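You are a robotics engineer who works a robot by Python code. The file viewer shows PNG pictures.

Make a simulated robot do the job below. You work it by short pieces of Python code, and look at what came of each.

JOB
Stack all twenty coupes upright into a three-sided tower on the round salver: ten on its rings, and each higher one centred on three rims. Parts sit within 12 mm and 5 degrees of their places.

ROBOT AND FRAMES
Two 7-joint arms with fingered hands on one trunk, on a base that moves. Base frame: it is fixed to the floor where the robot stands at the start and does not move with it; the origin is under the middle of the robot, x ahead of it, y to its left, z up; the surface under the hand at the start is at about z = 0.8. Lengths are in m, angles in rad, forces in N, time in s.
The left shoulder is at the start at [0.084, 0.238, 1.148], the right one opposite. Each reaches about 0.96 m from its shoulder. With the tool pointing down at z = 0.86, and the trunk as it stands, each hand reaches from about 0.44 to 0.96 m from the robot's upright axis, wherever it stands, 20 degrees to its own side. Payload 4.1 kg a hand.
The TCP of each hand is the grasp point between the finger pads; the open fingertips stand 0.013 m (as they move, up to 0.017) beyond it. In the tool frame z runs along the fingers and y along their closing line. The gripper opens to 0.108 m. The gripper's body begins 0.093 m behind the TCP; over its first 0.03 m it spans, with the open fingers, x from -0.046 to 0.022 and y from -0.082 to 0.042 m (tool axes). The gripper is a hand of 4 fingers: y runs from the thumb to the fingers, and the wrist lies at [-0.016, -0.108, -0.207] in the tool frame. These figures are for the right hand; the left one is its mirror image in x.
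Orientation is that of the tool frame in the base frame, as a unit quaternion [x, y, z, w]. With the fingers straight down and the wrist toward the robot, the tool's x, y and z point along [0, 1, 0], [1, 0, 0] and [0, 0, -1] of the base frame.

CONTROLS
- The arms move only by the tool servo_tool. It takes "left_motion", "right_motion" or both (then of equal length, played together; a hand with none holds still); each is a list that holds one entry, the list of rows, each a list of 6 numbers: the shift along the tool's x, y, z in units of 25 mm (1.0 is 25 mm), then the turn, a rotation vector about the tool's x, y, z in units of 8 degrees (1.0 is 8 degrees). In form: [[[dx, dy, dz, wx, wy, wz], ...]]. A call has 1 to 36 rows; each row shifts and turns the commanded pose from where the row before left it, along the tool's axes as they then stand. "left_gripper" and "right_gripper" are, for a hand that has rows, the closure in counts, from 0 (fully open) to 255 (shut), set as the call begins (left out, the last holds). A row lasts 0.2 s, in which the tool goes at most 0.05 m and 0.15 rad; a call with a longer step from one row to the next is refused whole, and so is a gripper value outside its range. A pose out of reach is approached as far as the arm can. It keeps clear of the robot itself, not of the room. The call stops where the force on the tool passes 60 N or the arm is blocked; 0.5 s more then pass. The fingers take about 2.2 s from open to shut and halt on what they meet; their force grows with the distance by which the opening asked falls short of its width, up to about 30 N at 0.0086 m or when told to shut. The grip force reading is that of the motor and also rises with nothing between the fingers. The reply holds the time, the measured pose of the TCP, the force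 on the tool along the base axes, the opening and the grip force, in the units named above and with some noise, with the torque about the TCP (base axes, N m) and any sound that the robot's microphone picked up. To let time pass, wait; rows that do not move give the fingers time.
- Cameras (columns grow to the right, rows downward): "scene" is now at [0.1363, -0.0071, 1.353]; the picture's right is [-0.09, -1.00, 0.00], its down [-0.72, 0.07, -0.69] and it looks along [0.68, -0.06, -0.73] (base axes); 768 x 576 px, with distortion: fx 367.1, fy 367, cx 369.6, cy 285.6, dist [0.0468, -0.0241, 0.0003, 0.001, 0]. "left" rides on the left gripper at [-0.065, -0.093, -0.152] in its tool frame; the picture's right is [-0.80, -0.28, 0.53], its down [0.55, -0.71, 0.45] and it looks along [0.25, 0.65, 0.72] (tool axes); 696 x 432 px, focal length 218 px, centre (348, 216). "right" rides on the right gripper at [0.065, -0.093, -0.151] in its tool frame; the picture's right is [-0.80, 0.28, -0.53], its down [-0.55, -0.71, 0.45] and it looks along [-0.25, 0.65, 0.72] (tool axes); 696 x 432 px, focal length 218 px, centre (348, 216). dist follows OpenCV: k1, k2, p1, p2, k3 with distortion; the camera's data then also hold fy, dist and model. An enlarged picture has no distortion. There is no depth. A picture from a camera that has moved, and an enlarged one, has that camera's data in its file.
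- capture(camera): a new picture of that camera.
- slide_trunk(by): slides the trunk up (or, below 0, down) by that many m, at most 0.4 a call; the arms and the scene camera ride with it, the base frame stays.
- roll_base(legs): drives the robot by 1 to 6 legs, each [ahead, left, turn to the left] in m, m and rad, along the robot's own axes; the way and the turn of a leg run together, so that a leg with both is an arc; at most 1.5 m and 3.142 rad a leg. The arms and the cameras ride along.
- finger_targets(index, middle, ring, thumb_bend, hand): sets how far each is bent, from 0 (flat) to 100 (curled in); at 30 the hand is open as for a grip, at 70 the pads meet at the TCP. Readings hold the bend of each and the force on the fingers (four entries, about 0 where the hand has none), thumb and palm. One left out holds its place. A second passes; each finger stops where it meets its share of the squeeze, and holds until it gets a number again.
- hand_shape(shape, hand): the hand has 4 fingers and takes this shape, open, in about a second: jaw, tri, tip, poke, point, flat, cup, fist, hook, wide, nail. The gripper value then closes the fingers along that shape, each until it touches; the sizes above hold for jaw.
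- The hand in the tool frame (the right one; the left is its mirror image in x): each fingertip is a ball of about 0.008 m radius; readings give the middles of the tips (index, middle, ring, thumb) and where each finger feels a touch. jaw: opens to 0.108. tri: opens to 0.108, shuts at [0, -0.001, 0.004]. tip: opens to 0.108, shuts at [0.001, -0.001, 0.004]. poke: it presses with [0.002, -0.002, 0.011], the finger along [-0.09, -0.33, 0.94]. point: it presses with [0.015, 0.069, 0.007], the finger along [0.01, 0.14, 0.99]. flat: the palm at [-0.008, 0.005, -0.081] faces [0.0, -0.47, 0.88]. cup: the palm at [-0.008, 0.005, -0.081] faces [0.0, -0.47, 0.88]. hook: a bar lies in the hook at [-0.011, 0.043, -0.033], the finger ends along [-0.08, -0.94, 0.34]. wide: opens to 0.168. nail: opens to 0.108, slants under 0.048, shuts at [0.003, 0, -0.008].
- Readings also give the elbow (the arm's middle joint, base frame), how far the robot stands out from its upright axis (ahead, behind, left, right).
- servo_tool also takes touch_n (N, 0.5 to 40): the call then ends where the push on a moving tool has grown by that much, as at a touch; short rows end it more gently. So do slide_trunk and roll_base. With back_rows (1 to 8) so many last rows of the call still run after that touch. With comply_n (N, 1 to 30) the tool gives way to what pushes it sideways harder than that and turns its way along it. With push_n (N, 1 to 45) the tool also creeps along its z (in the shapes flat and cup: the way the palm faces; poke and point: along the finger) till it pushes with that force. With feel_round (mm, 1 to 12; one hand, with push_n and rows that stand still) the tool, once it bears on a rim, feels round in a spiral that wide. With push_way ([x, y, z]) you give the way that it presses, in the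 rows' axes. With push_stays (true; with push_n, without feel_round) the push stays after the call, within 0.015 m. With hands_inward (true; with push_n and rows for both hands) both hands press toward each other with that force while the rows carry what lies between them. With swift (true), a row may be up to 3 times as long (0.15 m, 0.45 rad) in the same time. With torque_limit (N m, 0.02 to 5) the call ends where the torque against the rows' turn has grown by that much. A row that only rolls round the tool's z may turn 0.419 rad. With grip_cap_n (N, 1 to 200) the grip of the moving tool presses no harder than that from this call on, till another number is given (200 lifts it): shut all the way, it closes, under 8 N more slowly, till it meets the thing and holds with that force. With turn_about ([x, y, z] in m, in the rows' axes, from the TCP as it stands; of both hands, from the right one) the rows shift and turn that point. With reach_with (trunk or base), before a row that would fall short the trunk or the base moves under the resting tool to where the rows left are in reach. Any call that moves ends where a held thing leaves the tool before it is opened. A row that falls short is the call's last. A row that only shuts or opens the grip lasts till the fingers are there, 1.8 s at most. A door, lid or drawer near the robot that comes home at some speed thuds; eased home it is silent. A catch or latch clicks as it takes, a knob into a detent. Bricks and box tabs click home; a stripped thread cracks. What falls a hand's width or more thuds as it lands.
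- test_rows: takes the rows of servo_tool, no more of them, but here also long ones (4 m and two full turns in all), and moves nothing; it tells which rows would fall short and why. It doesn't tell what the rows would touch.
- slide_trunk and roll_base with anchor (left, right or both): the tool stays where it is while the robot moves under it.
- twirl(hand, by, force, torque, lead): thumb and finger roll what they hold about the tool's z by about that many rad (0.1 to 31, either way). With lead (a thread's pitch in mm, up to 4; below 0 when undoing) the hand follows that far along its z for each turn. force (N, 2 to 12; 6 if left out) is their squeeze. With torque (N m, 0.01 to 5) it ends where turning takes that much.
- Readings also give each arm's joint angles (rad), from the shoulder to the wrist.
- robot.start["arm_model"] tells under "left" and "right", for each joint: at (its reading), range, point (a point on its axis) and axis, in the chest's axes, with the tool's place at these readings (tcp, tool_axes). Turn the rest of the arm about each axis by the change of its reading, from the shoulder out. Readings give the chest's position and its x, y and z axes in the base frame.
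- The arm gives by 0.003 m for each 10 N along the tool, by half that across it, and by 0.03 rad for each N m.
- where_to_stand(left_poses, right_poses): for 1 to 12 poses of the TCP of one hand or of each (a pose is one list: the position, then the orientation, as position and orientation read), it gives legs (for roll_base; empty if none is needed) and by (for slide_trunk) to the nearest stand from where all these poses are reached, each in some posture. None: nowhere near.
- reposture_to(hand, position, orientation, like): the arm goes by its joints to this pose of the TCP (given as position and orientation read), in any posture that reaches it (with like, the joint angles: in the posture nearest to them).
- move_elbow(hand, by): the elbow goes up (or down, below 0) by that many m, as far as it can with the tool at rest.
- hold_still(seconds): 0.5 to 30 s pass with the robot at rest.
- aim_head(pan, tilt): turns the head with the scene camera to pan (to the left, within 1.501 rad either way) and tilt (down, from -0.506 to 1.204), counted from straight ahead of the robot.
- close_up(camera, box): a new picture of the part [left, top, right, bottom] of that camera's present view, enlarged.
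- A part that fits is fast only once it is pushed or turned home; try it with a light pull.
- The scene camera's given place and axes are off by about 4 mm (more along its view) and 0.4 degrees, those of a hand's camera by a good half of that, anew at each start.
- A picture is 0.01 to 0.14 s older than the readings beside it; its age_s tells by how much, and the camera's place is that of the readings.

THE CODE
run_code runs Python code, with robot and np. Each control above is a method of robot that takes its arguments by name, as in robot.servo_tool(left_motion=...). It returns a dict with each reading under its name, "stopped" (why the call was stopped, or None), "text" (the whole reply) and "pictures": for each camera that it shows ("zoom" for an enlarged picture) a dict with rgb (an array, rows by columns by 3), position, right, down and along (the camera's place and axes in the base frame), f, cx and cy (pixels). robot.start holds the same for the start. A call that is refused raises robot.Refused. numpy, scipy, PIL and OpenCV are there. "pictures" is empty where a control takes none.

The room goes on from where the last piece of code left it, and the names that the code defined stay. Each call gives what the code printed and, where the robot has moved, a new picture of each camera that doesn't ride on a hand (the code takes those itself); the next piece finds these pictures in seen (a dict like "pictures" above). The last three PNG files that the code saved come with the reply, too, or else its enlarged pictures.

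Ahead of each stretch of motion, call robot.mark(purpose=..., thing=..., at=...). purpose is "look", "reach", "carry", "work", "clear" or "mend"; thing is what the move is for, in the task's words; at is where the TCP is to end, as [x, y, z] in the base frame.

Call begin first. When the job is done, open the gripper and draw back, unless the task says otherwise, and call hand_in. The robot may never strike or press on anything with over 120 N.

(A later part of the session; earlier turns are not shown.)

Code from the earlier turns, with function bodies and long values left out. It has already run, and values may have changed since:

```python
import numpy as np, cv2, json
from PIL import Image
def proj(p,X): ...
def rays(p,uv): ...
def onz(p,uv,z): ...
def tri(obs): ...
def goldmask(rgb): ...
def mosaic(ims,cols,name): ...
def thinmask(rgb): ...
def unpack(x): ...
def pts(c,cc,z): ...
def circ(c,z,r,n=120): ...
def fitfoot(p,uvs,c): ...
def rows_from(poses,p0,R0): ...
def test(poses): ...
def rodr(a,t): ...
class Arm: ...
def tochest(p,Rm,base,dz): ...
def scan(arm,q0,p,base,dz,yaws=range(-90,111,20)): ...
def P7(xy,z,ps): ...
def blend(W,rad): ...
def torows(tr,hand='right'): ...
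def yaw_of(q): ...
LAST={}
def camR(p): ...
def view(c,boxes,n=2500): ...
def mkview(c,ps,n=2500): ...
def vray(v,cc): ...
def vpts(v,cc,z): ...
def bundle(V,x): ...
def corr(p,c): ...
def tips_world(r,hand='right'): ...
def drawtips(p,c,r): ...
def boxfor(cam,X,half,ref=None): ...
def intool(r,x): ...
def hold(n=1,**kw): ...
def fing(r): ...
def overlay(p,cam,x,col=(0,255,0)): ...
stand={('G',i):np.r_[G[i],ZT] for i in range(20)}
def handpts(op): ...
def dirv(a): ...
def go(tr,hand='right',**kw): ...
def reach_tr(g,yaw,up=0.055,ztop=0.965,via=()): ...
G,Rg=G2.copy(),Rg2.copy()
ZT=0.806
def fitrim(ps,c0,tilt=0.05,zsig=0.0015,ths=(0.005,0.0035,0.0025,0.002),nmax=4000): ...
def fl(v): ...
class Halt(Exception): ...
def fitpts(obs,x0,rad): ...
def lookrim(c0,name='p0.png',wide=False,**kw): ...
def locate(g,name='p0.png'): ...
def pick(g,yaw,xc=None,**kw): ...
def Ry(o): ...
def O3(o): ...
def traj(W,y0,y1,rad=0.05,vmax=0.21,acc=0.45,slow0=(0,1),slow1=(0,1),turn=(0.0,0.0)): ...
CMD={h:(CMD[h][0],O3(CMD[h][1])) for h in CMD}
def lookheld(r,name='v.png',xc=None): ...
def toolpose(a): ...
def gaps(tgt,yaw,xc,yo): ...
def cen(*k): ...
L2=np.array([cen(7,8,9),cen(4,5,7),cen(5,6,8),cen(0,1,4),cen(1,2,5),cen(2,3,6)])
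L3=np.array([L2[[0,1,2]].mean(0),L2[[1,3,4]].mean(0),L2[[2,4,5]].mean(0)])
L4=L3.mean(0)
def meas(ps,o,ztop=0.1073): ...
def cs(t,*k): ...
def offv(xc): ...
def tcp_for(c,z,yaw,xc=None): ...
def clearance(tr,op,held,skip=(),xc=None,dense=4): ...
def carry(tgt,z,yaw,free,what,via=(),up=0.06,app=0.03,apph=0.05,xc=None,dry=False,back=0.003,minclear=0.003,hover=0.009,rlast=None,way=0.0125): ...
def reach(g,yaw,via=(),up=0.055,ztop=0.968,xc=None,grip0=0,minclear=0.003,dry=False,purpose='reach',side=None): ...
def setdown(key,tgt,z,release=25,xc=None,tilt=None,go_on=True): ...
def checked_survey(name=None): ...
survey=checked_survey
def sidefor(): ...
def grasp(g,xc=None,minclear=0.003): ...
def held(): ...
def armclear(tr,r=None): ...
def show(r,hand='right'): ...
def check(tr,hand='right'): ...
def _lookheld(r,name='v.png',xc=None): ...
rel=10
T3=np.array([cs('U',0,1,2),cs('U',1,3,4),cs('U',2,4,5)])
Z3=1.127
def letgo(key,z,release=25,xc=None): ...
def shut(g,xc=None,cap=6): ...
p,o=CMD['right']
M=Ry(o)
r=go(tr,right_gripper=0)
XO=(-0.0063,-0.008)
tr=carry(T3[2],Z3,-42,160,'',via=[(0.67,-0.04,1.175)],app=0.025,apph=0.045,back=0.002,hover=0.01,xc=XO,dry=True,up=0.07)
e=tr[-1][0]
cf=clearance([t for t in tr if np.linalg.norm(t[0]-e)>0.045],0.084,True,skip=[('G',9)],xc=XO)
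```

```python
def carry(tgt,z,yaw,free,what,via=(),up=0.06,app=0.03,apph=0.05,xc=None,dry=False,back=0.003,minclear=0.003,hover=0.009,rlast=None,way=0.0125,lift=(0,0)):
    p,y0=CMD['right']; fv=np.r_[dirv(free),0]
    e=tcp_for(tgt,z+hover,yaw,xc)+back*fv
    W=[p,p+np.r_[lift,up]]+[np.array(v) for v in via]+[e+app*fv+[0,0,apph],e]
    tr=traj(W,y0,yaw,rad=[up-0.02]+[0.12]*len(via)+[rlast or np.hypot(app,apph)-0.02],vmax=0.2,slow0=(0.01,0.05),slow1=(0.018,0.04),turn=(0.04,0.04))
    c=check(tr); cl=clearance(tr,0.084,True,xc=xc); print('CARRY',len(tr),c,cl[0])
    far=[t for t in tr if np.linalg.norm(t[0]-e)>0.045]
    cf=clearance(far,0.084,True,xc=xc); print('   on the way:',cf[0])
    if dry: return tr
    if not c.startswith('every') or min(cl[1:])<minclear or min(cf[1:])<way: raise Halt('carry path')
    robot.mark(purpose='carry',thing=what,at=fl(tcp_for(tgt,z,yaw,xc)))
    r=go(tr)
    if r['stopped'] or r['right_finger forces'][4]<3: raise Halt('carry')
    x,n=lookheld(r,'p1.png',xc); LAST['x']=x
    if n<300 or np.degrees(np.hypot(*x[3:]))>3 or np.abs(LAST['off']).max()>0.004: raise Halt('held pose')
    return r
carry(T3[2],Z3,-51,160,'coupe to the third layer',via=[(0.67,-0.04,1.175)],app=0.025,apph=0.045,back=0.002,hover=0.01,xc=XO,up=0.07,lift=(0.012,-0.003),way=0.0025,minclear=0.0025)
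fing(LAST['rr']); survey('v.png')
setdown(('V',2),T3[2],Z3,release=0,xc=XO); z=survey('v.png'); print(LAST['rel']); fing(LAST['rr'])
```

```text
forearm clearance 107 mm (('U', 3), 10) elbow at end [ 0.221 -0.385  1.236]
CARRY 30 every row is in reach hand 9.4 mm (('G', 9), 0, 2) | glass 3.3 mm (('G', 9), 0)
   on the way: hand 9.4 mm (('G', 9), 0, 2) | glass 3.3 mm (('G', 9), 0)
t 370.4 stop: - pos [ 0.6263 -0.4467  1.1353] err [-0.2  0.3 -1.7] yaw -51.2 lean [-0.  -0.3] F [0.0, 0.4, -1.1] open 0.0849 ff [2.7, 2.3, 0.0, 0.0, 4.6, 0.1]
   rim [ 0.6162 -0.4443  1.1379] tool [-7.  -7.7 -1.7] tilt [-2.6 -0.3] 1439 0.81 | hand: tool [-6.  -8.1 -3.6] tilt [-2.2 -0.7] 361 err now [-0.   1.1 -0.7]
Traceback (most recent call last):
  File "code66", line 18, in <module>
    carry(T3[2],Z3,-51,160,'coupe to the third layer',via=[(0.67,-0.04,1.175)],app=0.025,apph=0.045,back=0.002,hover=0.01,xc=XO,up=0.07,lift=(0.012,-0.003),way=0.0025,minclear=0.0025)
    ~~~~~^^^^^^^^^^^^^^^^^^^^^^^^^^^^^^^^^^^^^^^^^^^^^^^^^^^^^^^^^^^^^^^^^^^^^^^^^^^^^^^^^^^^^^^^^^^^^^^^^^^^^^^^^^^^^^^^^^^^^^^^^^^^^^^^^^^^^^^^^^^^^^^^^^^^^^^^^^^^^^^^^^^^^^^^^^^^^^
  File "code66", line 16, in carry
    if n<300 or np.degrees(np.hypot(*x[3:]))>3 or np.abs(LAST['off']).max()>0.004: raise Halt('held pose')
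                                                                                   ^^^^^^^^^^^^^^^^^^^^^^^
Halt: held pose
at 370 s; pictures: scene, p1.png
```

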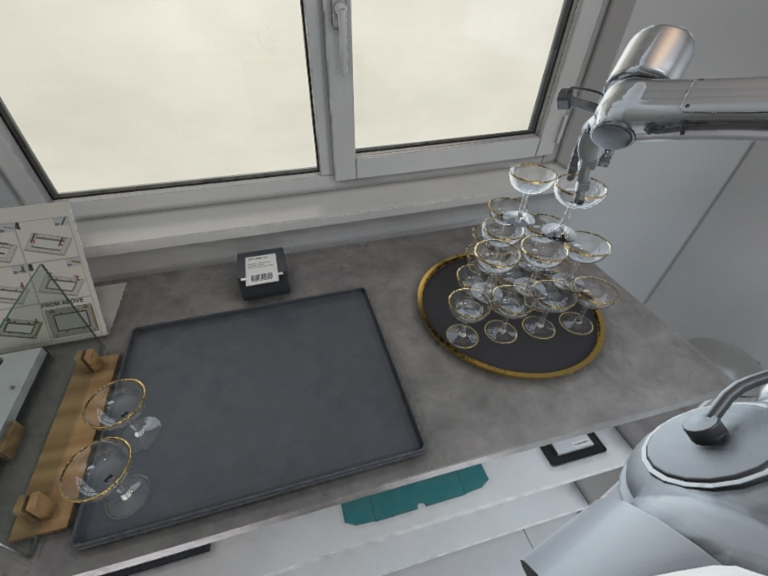

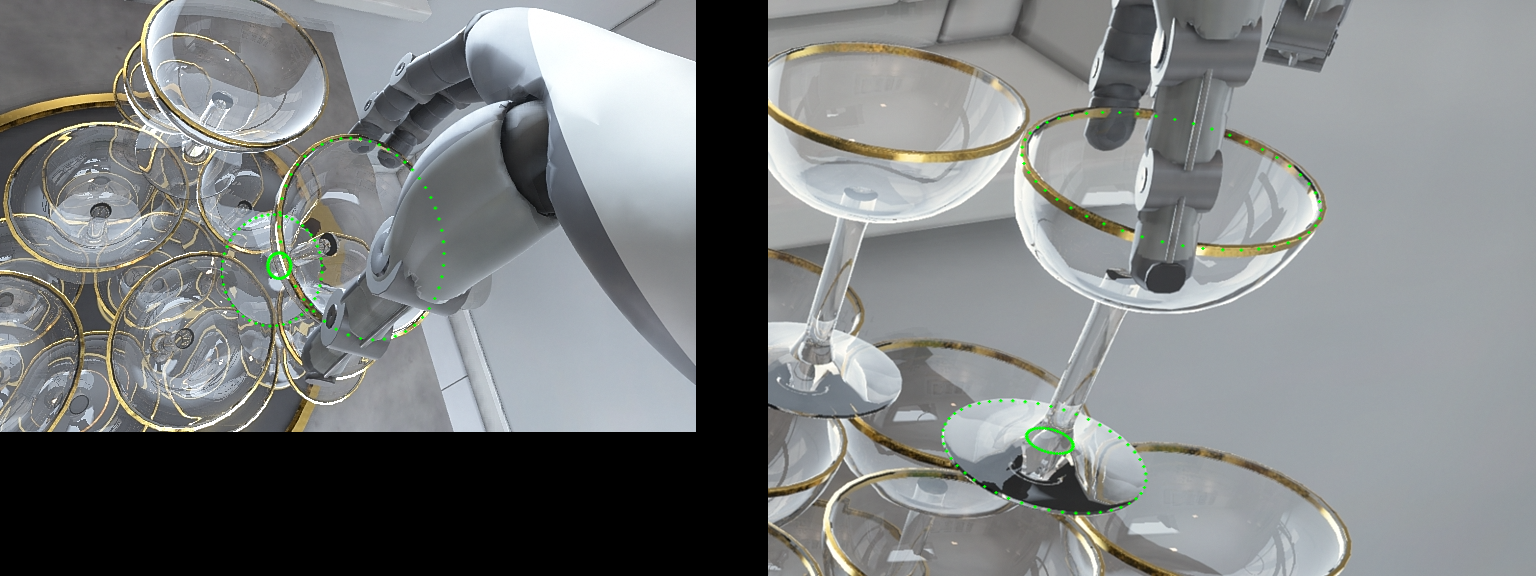

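```python
TB=np.radians([0.2,-0.5])
survey('v.png')
setdown(('V',2),T3[2],Z3,release=0,xc=XO,tilt=np.radians([-2.7,0.0])); z=survey('v.png'); print(LAST['rel']); fing(LAST['rr'])
```

```text
tower  T9:(2,-1) T8:? T7:(2,-0) T5:? T6:? T2:(0,-0) T3:(0,-1) T1:(0,-0) T4:(1,-0) T0:(1,-0) U0:(2,-0) U2:? U1:(1,-1) U4:(1,-1) U5:(1,-1) U3:(-1,1) V0:(1,-1)
   shift [ 2.2 -1.1] level [0.  0.  2.4]
t 372.6 stop: stopped in row 9 (right hand): the force on the tool changed by as muc pos [ 0.6285 -0.4477  1.1281] err [-0.2  0.4  0. ] yaw -51.0 lean [-2.3  0. ] F [-1.1, 0.6, 0.7] open 0.0849 ff [2.6, 2.4, 0.0, 0.1, 4.6, 0.0]
   rim [ 0.6182 -0.446   1.1296] tool [-6.4 -7.5 -1.8] tilt [-0.1 -0.5] 1306 0.81 | hand: tool [-6.2 -8.2 -3.8] tilt [-0.6 -0.4] 342 err now [-0.9  0.3 -0.6]
   off target [-0.2 -0.6]
t 374.3 stop: - pos [ 0.6285 -0.4475  1.1286] err [-0.2  0.6  0.5] yaw -51.1 lean [-2.1 -0.1] F [-0.2, -0.4, -0.4] open 0.106 ff [0.0, 0.1, 0.1, 0.1, 0.1, 0.0]
   rim [ 0.619  -0.4455  1.1294] tool [-5.4 -7.3 -1.2] tilt [ 0.3 -0.4] 1418 0.81 | hand: tool [-5.2 -8.1 -3. ] tilt [ 0.  -1.1] 389 err now [-0.9  0.4 -0.1]
   tower  T9:(2,-1) T8:? T7:(2,-0) T5:? T6:? T2:(0,-0) T3:(0,-1) T1:(0,-0) T4:(1,-1) T0:(1,-0) U0:(2,-0) U2:? U1:(1,-1) U4:(1,-1) U5:(1,-1) U3:(-1,1) V0:(1,-2) V2:(1,-1)
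[-0.0054 -0.0073]
   tips [[0.0089, 0.0603, 0.0037], [-0.009, 0.0617, 0.0051], [-0.0269, -0.0085, -0.0601], [-0.0069, -0.0607, 0.0025]] bend [31.0, 30.0, 95.0, 30.0] touch None meanF [-0.01, 0.05, -0.48]
at 374 s; pictures: scene, p1.png, p2.png, v.png
```

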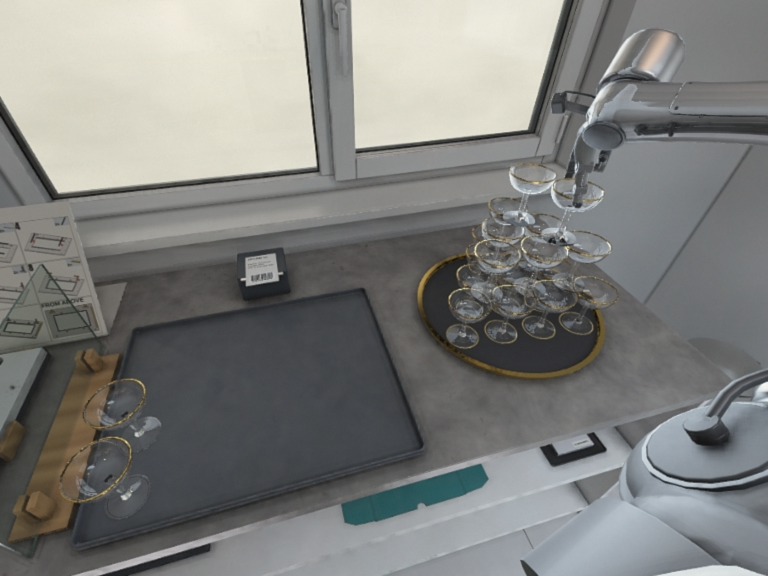

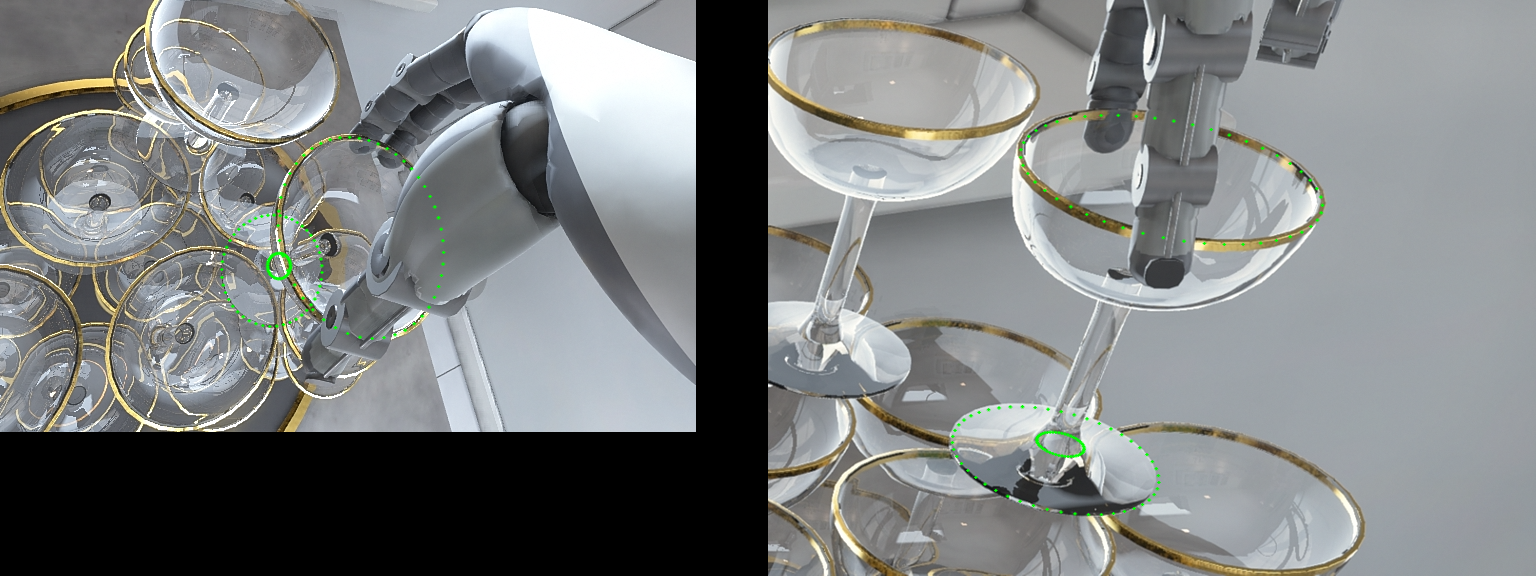

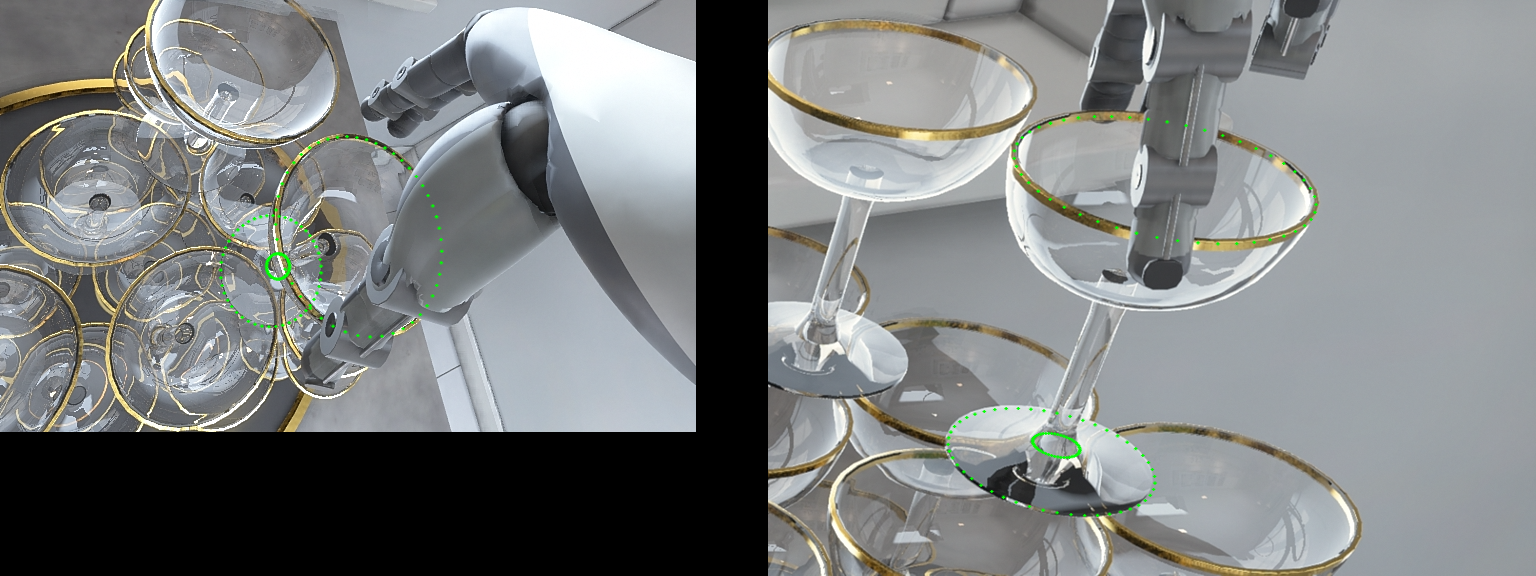

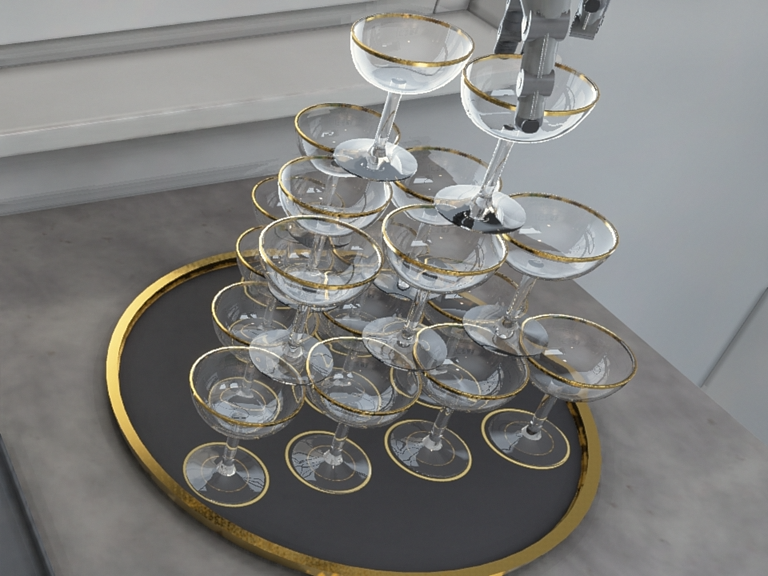

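```python
XT=-0.0075
reach(4,24,via=[(0.68,-0.20,1.18),(0.655,0.15,1.07)],ztop=0.985,side=(0.0,-0.007),minclear=-0.003,xc=XT); grasp(4,XT); fing(LAST['rr'])
XO,rel=held(); print(XO,rel)
carry(T3[1],Z3,14,101,'coupe to the third layer',via=[(0.66,-0.02,1.175)],app=0.025,apph=0.045,back=0.003,hover=0.01,xc=XO,way=0.007)
survey('v.png')
setdown(('V',1),T3[1],Z3,release=rel,xc=XO); z=survey('v.png'); print(LAST['rel'])
```

```text
forearm clearance 119 mm (('U', 3), 19) elbow at end [0.548 0.04  1.119]
REACH 4 30 every row is in reach hand 0.6 mm (('V', 2), 0, 2)
t 381.3 stop: - pos [0.6136 0.4362 0.9401] err [ 3.3 -1.  -0.9] yaw 23.8 lean [0.1 0.1] F [0.8, 0.4, -0.1] open 0.106 ff [0.0, 0.1, 0.1, 0.1, 0.1, 0.1]
   coupe 4 at [0.6125 0.4295] moved mm [-0.8 -0.8] 2494 0.62
   down hand 7.5 mm (('G', 4), 6, 5)
t 383.1 stop: - pos [0.6126 0.4364 0.9096] err [ 2.7 -0.4 -0.4] yaw 23.8 lean [0.1 0.1] F [-0.4, 0.4, -0.9] open 0.106 ff [0.0, 0.1, 0.0, 0.0, 0.0, 0.1]
   rim [0.6119 0.431  0.9128] tool [-5.8 -2.1 -3.5] tilt [ 1.  -1.4] 816 0.57 | hand: tool [-5.8 -2.1 -3.5] tilt [ 1.  -1.4] 816 err now [ 1.6  0.4 -0.7]
t 385.2 stop: - pos [0.6126 0.4362 0.9094] err [ 2.7 -0.6 -0.6] yaw 23.8 lean [0.1 0.1] F [-0.1, -0.2, -0.1] open 0.0847 ff [0.1, 4.6, 0.1, 0.1, 4.6, 0.0]
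t 386.3 stop: - pos [0.6126 0.4362 0.9093] err [ 2.7 -0.6 -0.7] yaw 23.8 lean [0.1 0.1] F [0.7, -0.5, 0.0] open 0.0834 ff [0.9, 7.3, 0.0, 0.0, 8.2, 0.0]
   rim [0.6175 0.4333 0.9126] tool [-5.8  4.1 -3.7] tilt [ 0.2 -1. ] 593 0.59 | hand: tool [-5.8  4.1 -3.7] tilt [ 0.2 -1. ] 593 err now [ 1.5  0.2 -1. ]
   tips [[0.0091, 0.0513, 0.0062], [-0.0087, 0.0491, 0.0044], [-0.0262, -0.0043, -0.0707], [-0.0047, -0.0433, 0.0038]] bend [36.0, 39.0, 100.0, 43.0] touch [[0.0088, 0.0444, -0.0034], [-0.0103, 0.0454, 0.0028], None, [-0.0047, -0.0393, -0.0031]] meanF [0.02, 0.0, 0.07]
[-0.0058  0.0041] 0
   forearm clearance 129 mm (('U', 3), 8) elbow at end [ 0.2   -0.363  1.377]
CARRY 28 every row is in reach hand 13.8 mm (('G', 9), 0, 4) | glass 7.5 mm (('V', 2), 27)
   on the way: hand 13.8 mm (('G', 9), 0, 4) | glass 15.4 mm (('G', 9), 0)
t 393.2 stop: - pos [ 0.6418 -0.3486  1.1375] err [-0.4  0.9  0.5] yaw 14.0 lean [ 0.4 -0.3] F [-0.5, -0.1, 0.1] open 0.0823 ff [1.1, 6.8, 0.0, 0.0, 7.5, 0.1]
   rim [ 0.6475 -0.3528  1.1406] tool [-5.5  4.9 -2.2] tilt [ 1.2 -0.5] 1147 0.83 | hand: tool [-5.4  4.2 -3.5] tilt [ 1.  -0.7] 398 err now [-0.8  0.9  1.4]
   tower  T9:? T8:? T7:(2,-0) T5:? T6:? T2:(0,-0) T3:(0,-1) T1:(0,-0) T4:(1,-1) T0:(1,-0) U0:(2,-1) U2:? U1:(1,-1) U4:(0,-1) U5:(1,-1) U3:(-1,1) V0:(1,-2) V2:(1,-1)
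   shift [ 1.6 -4.2] level [ 0.  0. -0.]
t 395.8 stop: stopped in row 11 (right hand): the force on the tool changed by as mu pos [ 0.6444 -0.354   1.1255] err [ 0.6 -0.3  0. ] yaw 14.0 lean [ 0.3 -0.4] F [-1.2, 0.1, 0.1] open 0.0808 ff [1.0, 7.7, 0.0, 0.0, 8.5, 0.0]
   rim [ 0.6493 -0.3582  1.1302] tool [-5.7  3.5 -4.2] tilt [ 1.7 -0.9] 1004 0.86 | hand: tool [-5.6  4.4 -3.5] tilt [ 1.2 -1.2] 320 err now [0.7 0.3 0.4]
   off target [ 1.1 -1.1]
t 397.2 stop: - pos [ 0.6444 -0.3541  1.1257] err [ 0.6 -0.4  0.2] yaw 14.0 lean [ 0.4 -0.3] F [0.6, -0.1, -0.7] open 0.1042 ff [0.0, 0.1, 0.0, 0.0, 0.0, 0.1]
   rim [ 0.6463 -0.3569  1.1296] tool [-3.7  1.  -3.5] tilt [ 0.3 -0.5] 1259 0.78 | hand: tool [-3.5  1.  -3.5] tilt [ 0.8 -1. ] 420 err now [0.7 0.2 0.6]
   tower  T9:? T8:? T7:(2,-0) T5:? T6:? T2:(0,-0) T3:(0,-1) T1:(0,-0) T4:(1,-1) T0:(1,-0) U0:(2,-0) U2:? U1:(1,-1) U4:(0,-2) U5:(1,-1) U3:(-1,1) V0:(1,-2) V2:(1,-1) V1:(1,-2)
[-0.0037  0.001 ]
at 397 s; pictures: scene, p1.png, p2.png, v.png
```

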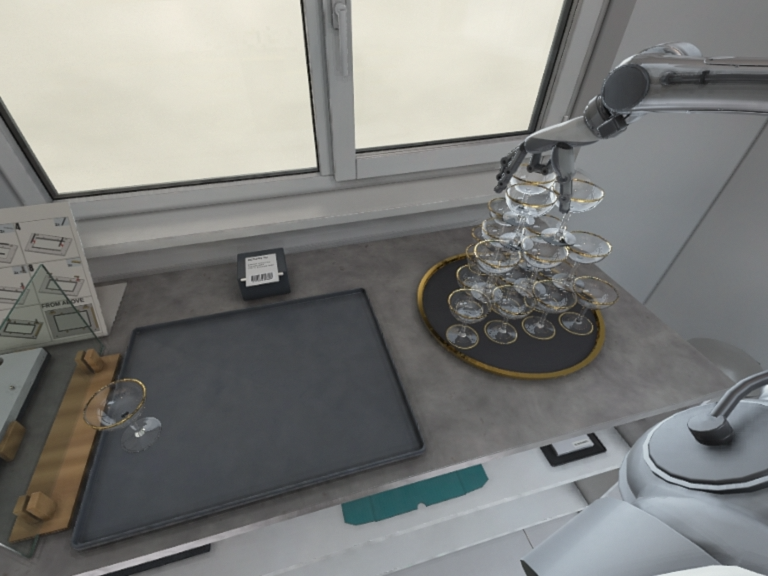

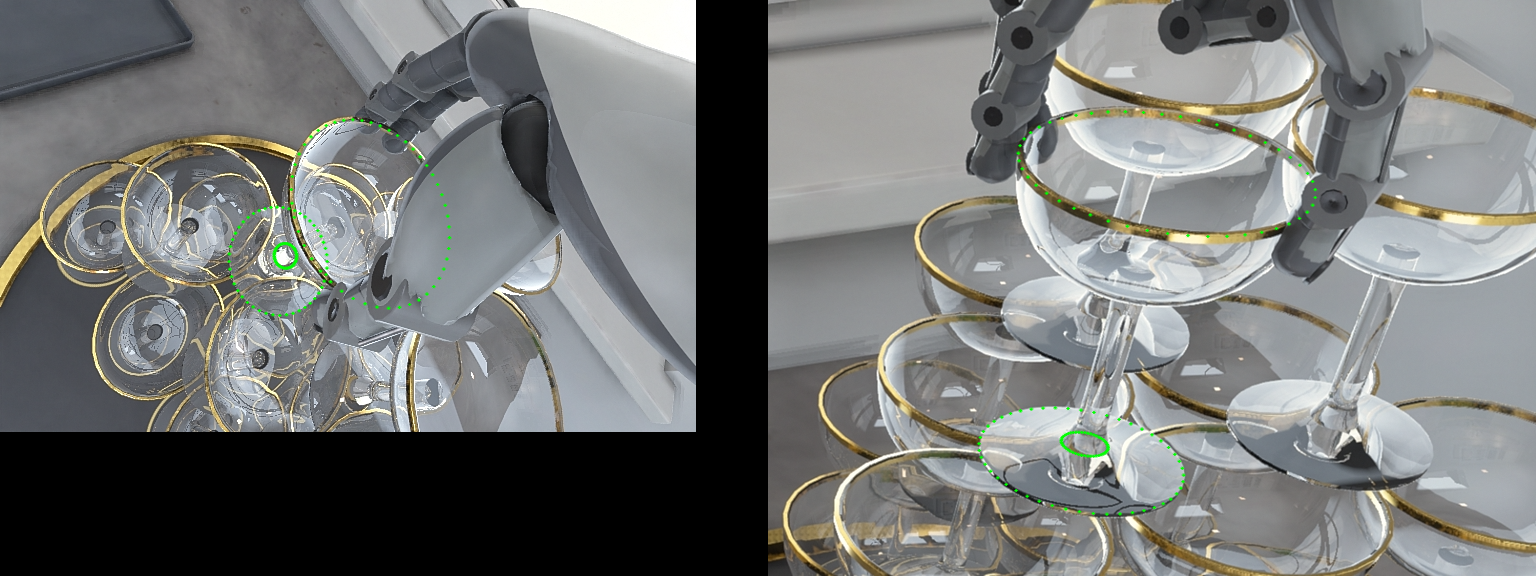

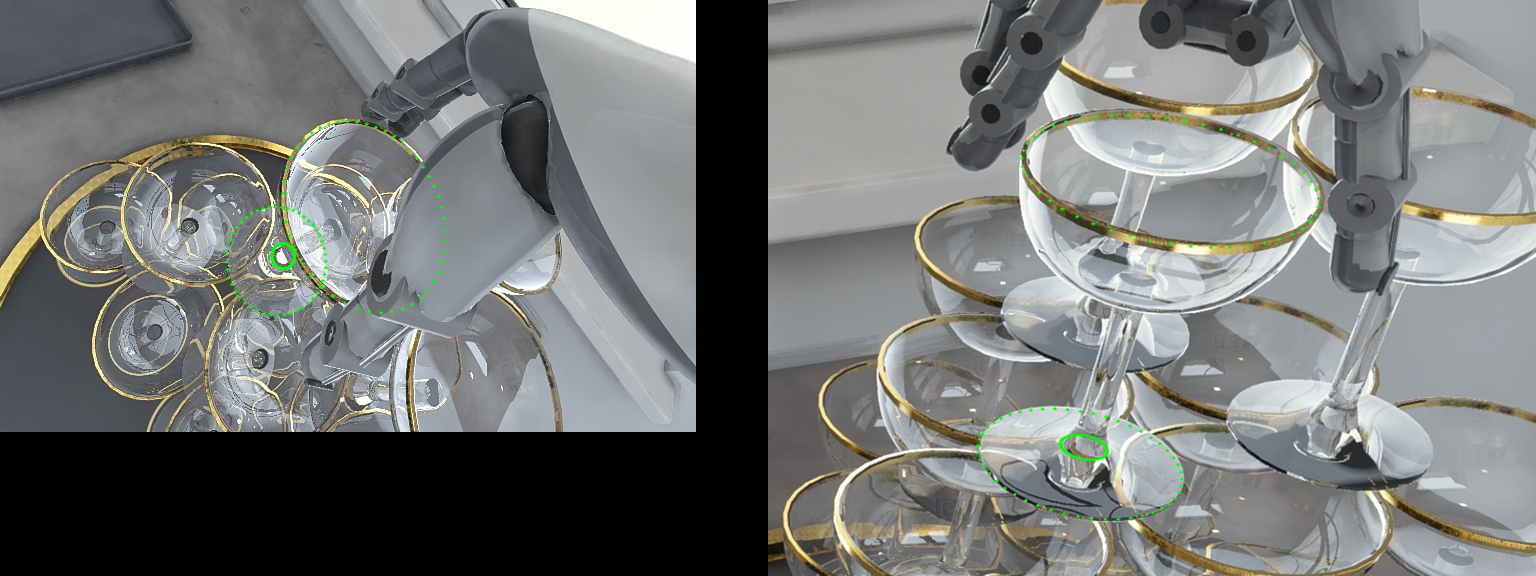

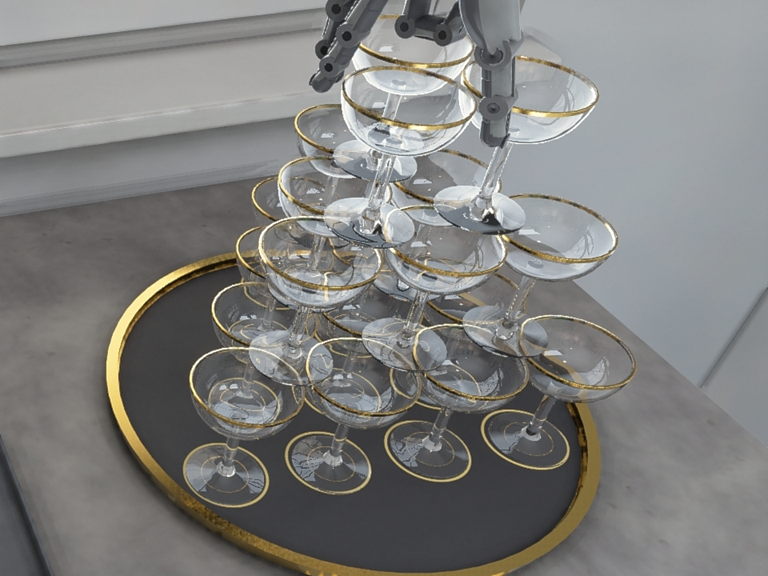

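```python
T4=cs('V',0,1,2); print(np.round((T4-L4)*1000,1)); Z4=1.235
reach(9,22,via=[(0.68,-0.17,1.18)],ztop=0.985,xc=XT); grasp(9,XT); fing(LAST['rr'])
XO,rel=held(); print(XO,rel)
carry(T4,Z4,-12,95,'last coupe to the top',via=[(0.70,-0.02,1.285)],app=0.02,apph=0.045,back=0.0,hover=0.01,xc=XO,way=0.012)
survey('v.png')
setdown(('W',0),T4,Z4,release=0,xc=XO); z=survey('v.png'); print(LAST['rel'])
```

```text
[-1.5  0. ]
   forearm clearance 85 mm (('V', 1), 14) elbow at end [0.551 0.025 1.122]
REACH 9 25 every row is in reach hand 6.4 mm (('V', 1), 0, 0)
t 403.4 stop: - pos [0.7157 0.4149 0.9383] err [ 1.5  1.1 -2.7] yaw 21.9 lean [-0.2 -0. ] F [1.2, 0.2, 0.1] open 0.1044 ff [0.1, 0.0, 0.0, 0.1, 0.0, 0.0]
   coupe 9 at [0.7157 0.4072] moved mm [-1.4  0.3] 3385 0.76
   down hand 7.5 mm (('G', 9), 6, 5)
t 405.2 stop: - pos [0.7172 0.4142 0.9085] err [ 3.7  0.2 -1.5] yaw 21.9 lean [-0.2 -0.1] F [0.1, 0.2, 0.2] open 0.1044 ff [0.0, 0.0, 0.1, 0.0, 0.0, 0.0]
   rim [0.7163 0.406  0.9122] tool [-6.5 -3.1 -3.7] tilt [-0.3 -1.1] 815 0.54 | hand: tool [-6.5 -3.1 -3.7] tilt [-0.3 -1.1] 815 err now [ 3.2 -0.8 -1.5]
t 406.7 stop: - pos [0.7172 0.4143 0.9085] err [ 3.7  0.3 -1.5] yaw 21.9 lean [-0.2 -0. ] F [0.5, 0.0, 0.0] open 0.0914 ff [0.0, 1.9, 0.0, 0.0, 2.0, 0.1]
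t 407.8 stop: - pos [0.7172 0.4143 0.9084] err [ 3.7  0.3 -1.6] yaw 21.9 lean [-0.2 -0. ] F [-0.2, -1.4, 0.4] open 0.0828 ff [0.5, 7.2, 0.0, 0.1, 7.4, 0.0]
   rim [0.7233 0.4091 0.912 ] tool [-6.4  4.5 -3.7] tilt [ 0.2 -1.1] 718 0.59 | hand: tool [-6.4  4.5 -3.7] tilt [ 0.2 -1.1] 718 err now [ 3.2 -0.6 -1.7]
   tips [[0.009, 0.0525, 0.0058], [-0.0103, 0.0507, 0.0029], [-0.0269, -0.0072, -0.0703], [-0.0048, -0.0457, 0.0033]] bend [36.0, 38.0, 100.0, 43.0] touch [[0.0089, 0.0448, -0.0035], [-0.0098, 0.0453, 0.0029], None, [-0.0037, -0.0399, -0.0032]] meanF [-0.01, -0.03, 0.01]
[-0.0064  0.0045] 0
   forearm clearance 111 mm (('V', 1), 10) elbow at end [ 0.213 -0.364  1.372]
CARRY 30 every row is in reach hand 101.0 mm (('V', 0), 29, 0) | glass 10.0 mm (('V', 0), 29)
   on the way: hand 146.3 mm (('V', 0), 24, 1) | glass 53.5 mm (('V', 1), 22)
t 415.1 stop: - pos [ 0.656  -0.402   1.2437] err [ 0.3  0.7 -1.3] yaw -12.0 lean [-0.  -0.2] F [0.2, -0.4, -0.1] open 0.0824 ff [1.0, 7.6, 0.1, 0.0, 8.4, 0.0]
   rim [ 0.6574 -0.4089  1.2487] tool [-6.   3.2 -5. ] tilt [ 1.6 -0.9] 1618 0.85 | hand: tool [-6.2  4.6 -3.6] tilt [ 0.1 -0.4] 385 err now [-0.2  0.3 -1.3]
   tower  T9:? T8:? T7:(2,-0) T5:? T6:? T2:(0,-0) T3:(0,-1) T1:(0,-0) T4:(1,-0) T0:(1,0) U0:(2,-1) U2:? U1:(1,-1) U4:(0,-2) U5:(1,-1) U3:(-1,1) V0:(0,-1) V2:(1,-1) V1:(1,-2)
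   shift [ 2.7 -1.3] level [ 0. -0. -0.]
t 417.6 stop: stopped in row 10 (right hand): the force on the tool changed by as mu pos [ 0.6577 -0.4032  1.233 ] err [-0.7  0.7  0. ] yaw -11.9 lean [-0.  -0.2] F [0.8, -0.2, -0.9] open 0.0815 ff [0.6, 7.5, 0.0, 0.0, 8.1, 0.0]
   rim [ 0.6591 -0.4095  1.238 ] tool [-5.8  3.2 -5.2] tilt [ 1.5 -0.6] 1476 0.83 | hand: tool [-6.1  4.  -3.5] tilt [ 0.8 -1.1] 395 err now [-1.2  0.8 -0.1]
   off target [0.3 0.3]
t 419.3 stop: - pos [ 0.6576 -0.4031  1.2332] err [-0.8  0.8  0.2] yaw -11.9 lean [-0.  -0.2] F [-0.1, -0.4, -0.6] open 0.1043 ff [0.0, 0.0, 0.0, 0.0, 0.0, 0.0]
   rim [ 0.6574 -0.409   1.2376] tool [-5.8  1.6 -4.5] tilt [ 0.5 -0.4] 1605 0.83 | hand: tool [-5.8  2.2 -3.8] tilt [-0.5 -0.5] 482 err now [-1.3  0.9  0.1]
   tower  T9:? T8:? T7:? T5:? T6:? T2:(0,-0) T3:(0,-1) T1:(0,-0) T4:? T0:(1,-0) U0:(2,-1) U2:? U1:? U4:(1,-1) U5:(1,-1) U3:(-1,1) V0:(1,-2) V2:(1,-1) V1:(1,-2) W0:(1,-2)
[-0.0058  0.0016]
at 419 s; pictures: scene, p1.png, p2.png, v.png
```

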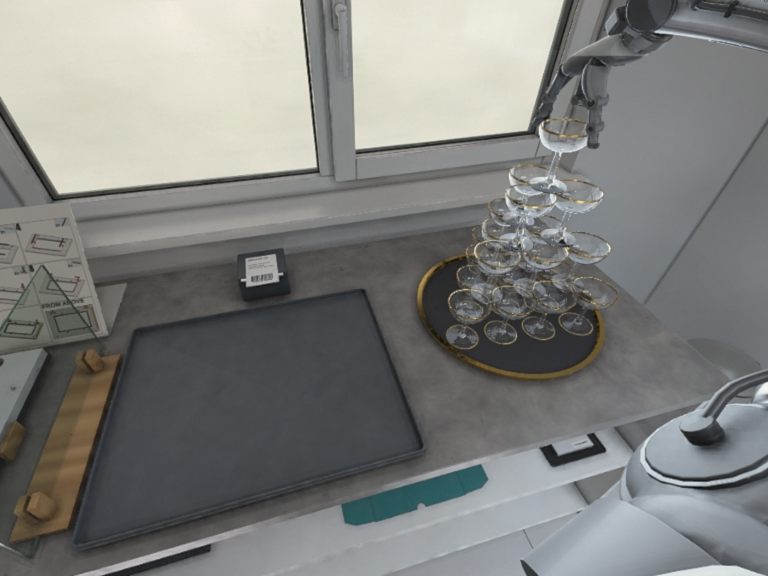

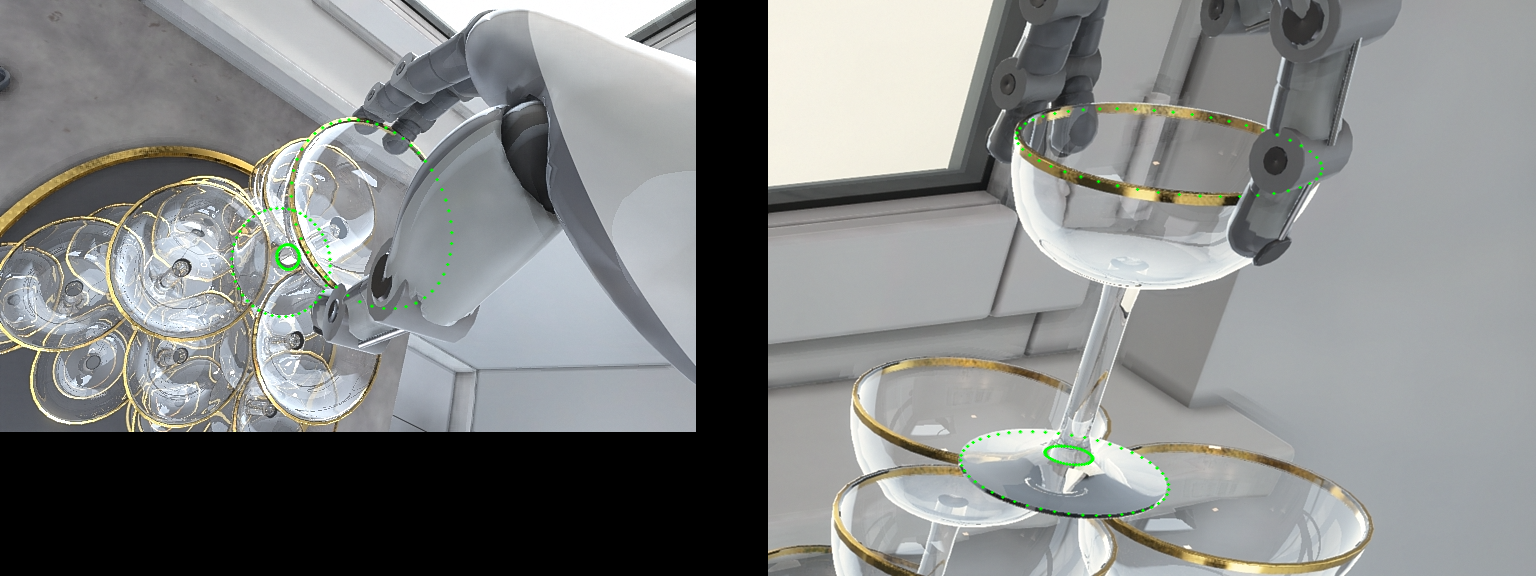

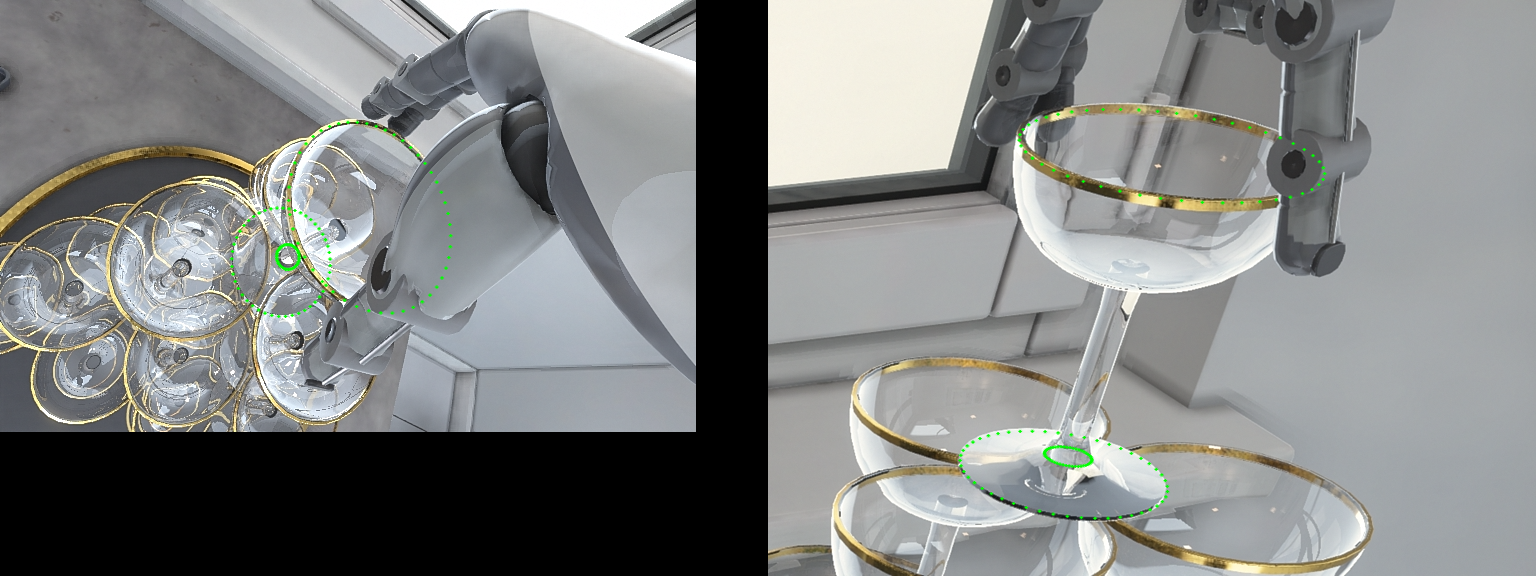

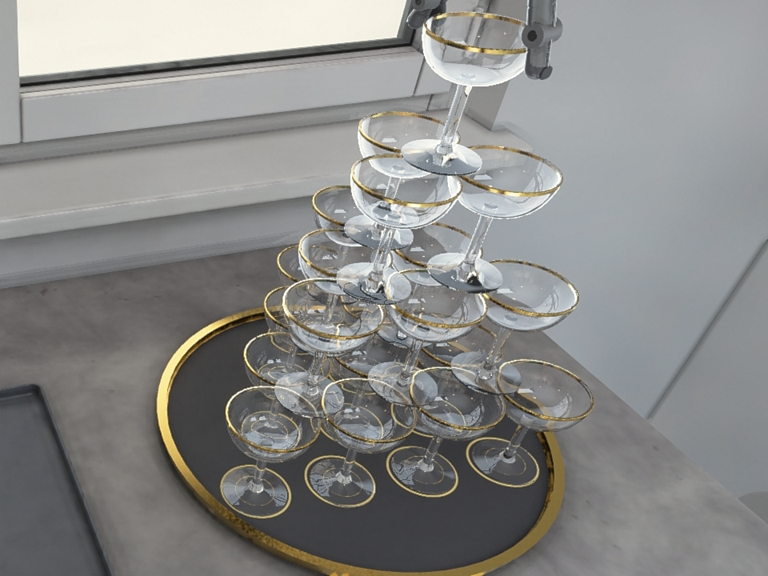

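```python
p,o=CMD['right']; e=np.array([0.69,0.10,1.17])
tr=traj([p,p+[0,0,0.06],(0.67,-0.20,1.295),e],o,20,rad=[0.035,0.12],slow0=(0.014,0.06),turn=(0.04,0))
c=check(tr); cl=clearance(tr,0.105,False); print(len(tr),c,cl[0])
assert c.startswith('every') and cl[1]>0.003
robot.mark(purpose='clear',thing='finished tower',at=fl(e))
r=go(tr,right_gripper=0); print(r['right_elbow'])
zs_=[robot.close_up(camera='scene',box=b)['pictures']['zoom'] for b in ([470,105,630,225],[455,185,625,312],[440,255,630,397])]
ideal={('T',i):Rg[i] for i in range(10)}; ideal.update({('U',i):L2[i] for i in range(6)}); ideal.update({('V',i):L3[i] for i in range(3)}); ideal[('W',0)]=L4
sup={('U',0):('T',7,8,9),('U',1):('T',4,5,7),('U',2):('T',5,6,8),('U',3):('T',0,1,4),('U',4):('T',1,2,5),('U',5):('T',2,3,6),('V',0):('U',0,1,2),('V',1):('U',1,3,4),('V',2):('U',2,4,5),('W',0):('V',0,1,2)}
zl={'T':0.9140,'U':1.0216,'V':1.1294,'W':1.2373}
for k in ideal:
    x,n,s=fitrim([(z,'scene') for z in zs_],np.r_[stand[k][:2],zl[k[0]]],tilt=0.05,zsig=1e-5,ths=(0.003,0.002),nmax=40000)
    print(k,'at release, from ideal mm',np.round(np.linalg.norm(stand[k][:2]-ideal[k])*1000,1),'| now from ideal',np.round(np.linalg.norm(x[:2]-ideal[k])*1000,1),'from its three rims',(np.round(np.linalg.norm(x[:2]-cs(*sup[k]))*1000,1) if k in sup else '-'),'tilt',np.round(np.degrees(np.hypot(*x[3:])),1),n)
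z=robot.close_up(camera='scene',box=[380,100,660,390])['pictures']['zoom']
Image.fromarray(cv2.resize(z['rgb'],None,fx=2,fy=2,interpolation=cv2.INTER_CUBIC)).save('final.png')
Image.fromarray(robot.capture(camera='left')['pictures']['left']['rgb']).save('l.png')
```

```text
forearm clearance 99 mm (('V', 1), 17) elbow at end [ 0.489 -0.245  1.232]
18 every row is in reach hand 7.6 mm (('W', 0), 0, 2)
t 423.9 stop: - pos [0.6916 0.1003 1.169 ] err [ 1.6  0.3 -1. ] yaw 19.6 lean [-0.1 -0.1] F [0.0, 0.3, -0.2] open 0.1043 ff [0.1, 0.0, 0.0, 0.0, 0.0, 0.1]
[0.4934, -0.2473, 1.2307]
('T', 0) at release, from ideal mm 2.1 | now from ideal 1.6 from its three rims - tilt 1.6 1498
('T', 1) at release, from ideal mm 3.4 | now from ideal 3.5 from its three rims - tilt 0.4 1495
('T', 2) at release, from ideal mm 2.3 | now from ideal 3.7 from its three rims - tilt 2.6 1872
('T', 3) at release, from ideal mm 2.6 | now from ideal 4.9 from its three rims - tilt 3.8 642
('T', 4) at release, from ideal mm 2.1 | now from ideal 2.2 from its three rims - tilt 0.1 1011
('T', 5) at release, from ideal mm 0.4 | now from ideal 0.4 from its three rims - tilt 1.0 663
('T', 6) at release, from ideal mm 3.0 | now from ideal 2.7 from its three rims - tilt 1.0 708
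('T', 7) at release, from ideal mm 3.1 | now from ideal 4.0 from its three rims - tilt 1.0 952
('T', 8) at release, from ideal mm 2.0 | now from ideal 1.5 from its three rims - tilt 2.7 484
('T', 9) at release, from ideal mm 2.9 | now from ideal 4.1 from its three rims - tilt 0.2 447
('U', 0) at release, from ideal mm 3.4 | now from ideal 2.4 from its three rims 2.0 tilt 2.1 953
('U', 1) at release, from ideal mm 1.3 | now from ideal 2.5 from its three rims 2.8 tilt 1.6 988
('U', 2) at release, from ideal mm 0.1 | now from ideal 1.7 from its three rims 1.0 tilt 0.3 200
('U', 3) at release, from ideal mm 2.7 | now from ideal 4.6 from its three rims 2.8 tilt 1.0 2840
('U', 4) at release, from ideal mm 4.2 | now from ideal 4.6 from its three rims 3.0 tilt 0.5 2328
('U', 5) at release, from ideal mm 1.4 | now from ideal 1.4 from its three rims 1.0 tilt 0.0 0
('V', 0) at release, from ideal mm 0.5 | now from ideal 0.5 from its three rims 0.7 tilt 0.0 0
('V', 1) at release, from ideal mm 4.0 | now from ideal 4.0 from its three rims 1.9 tilt 0.0 0
('V', 2) at release, from ideal mm 1.4 | now from ideal 1.4 from its three rims 0.6 tilt 0.0 0
('W', 0) at release, from ideal mm 2.9 | now from ideal 2.6 from its three rims 1.1 tilt 0.6 3042
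at 424 s; pictures: scene, final.png, l.png
```

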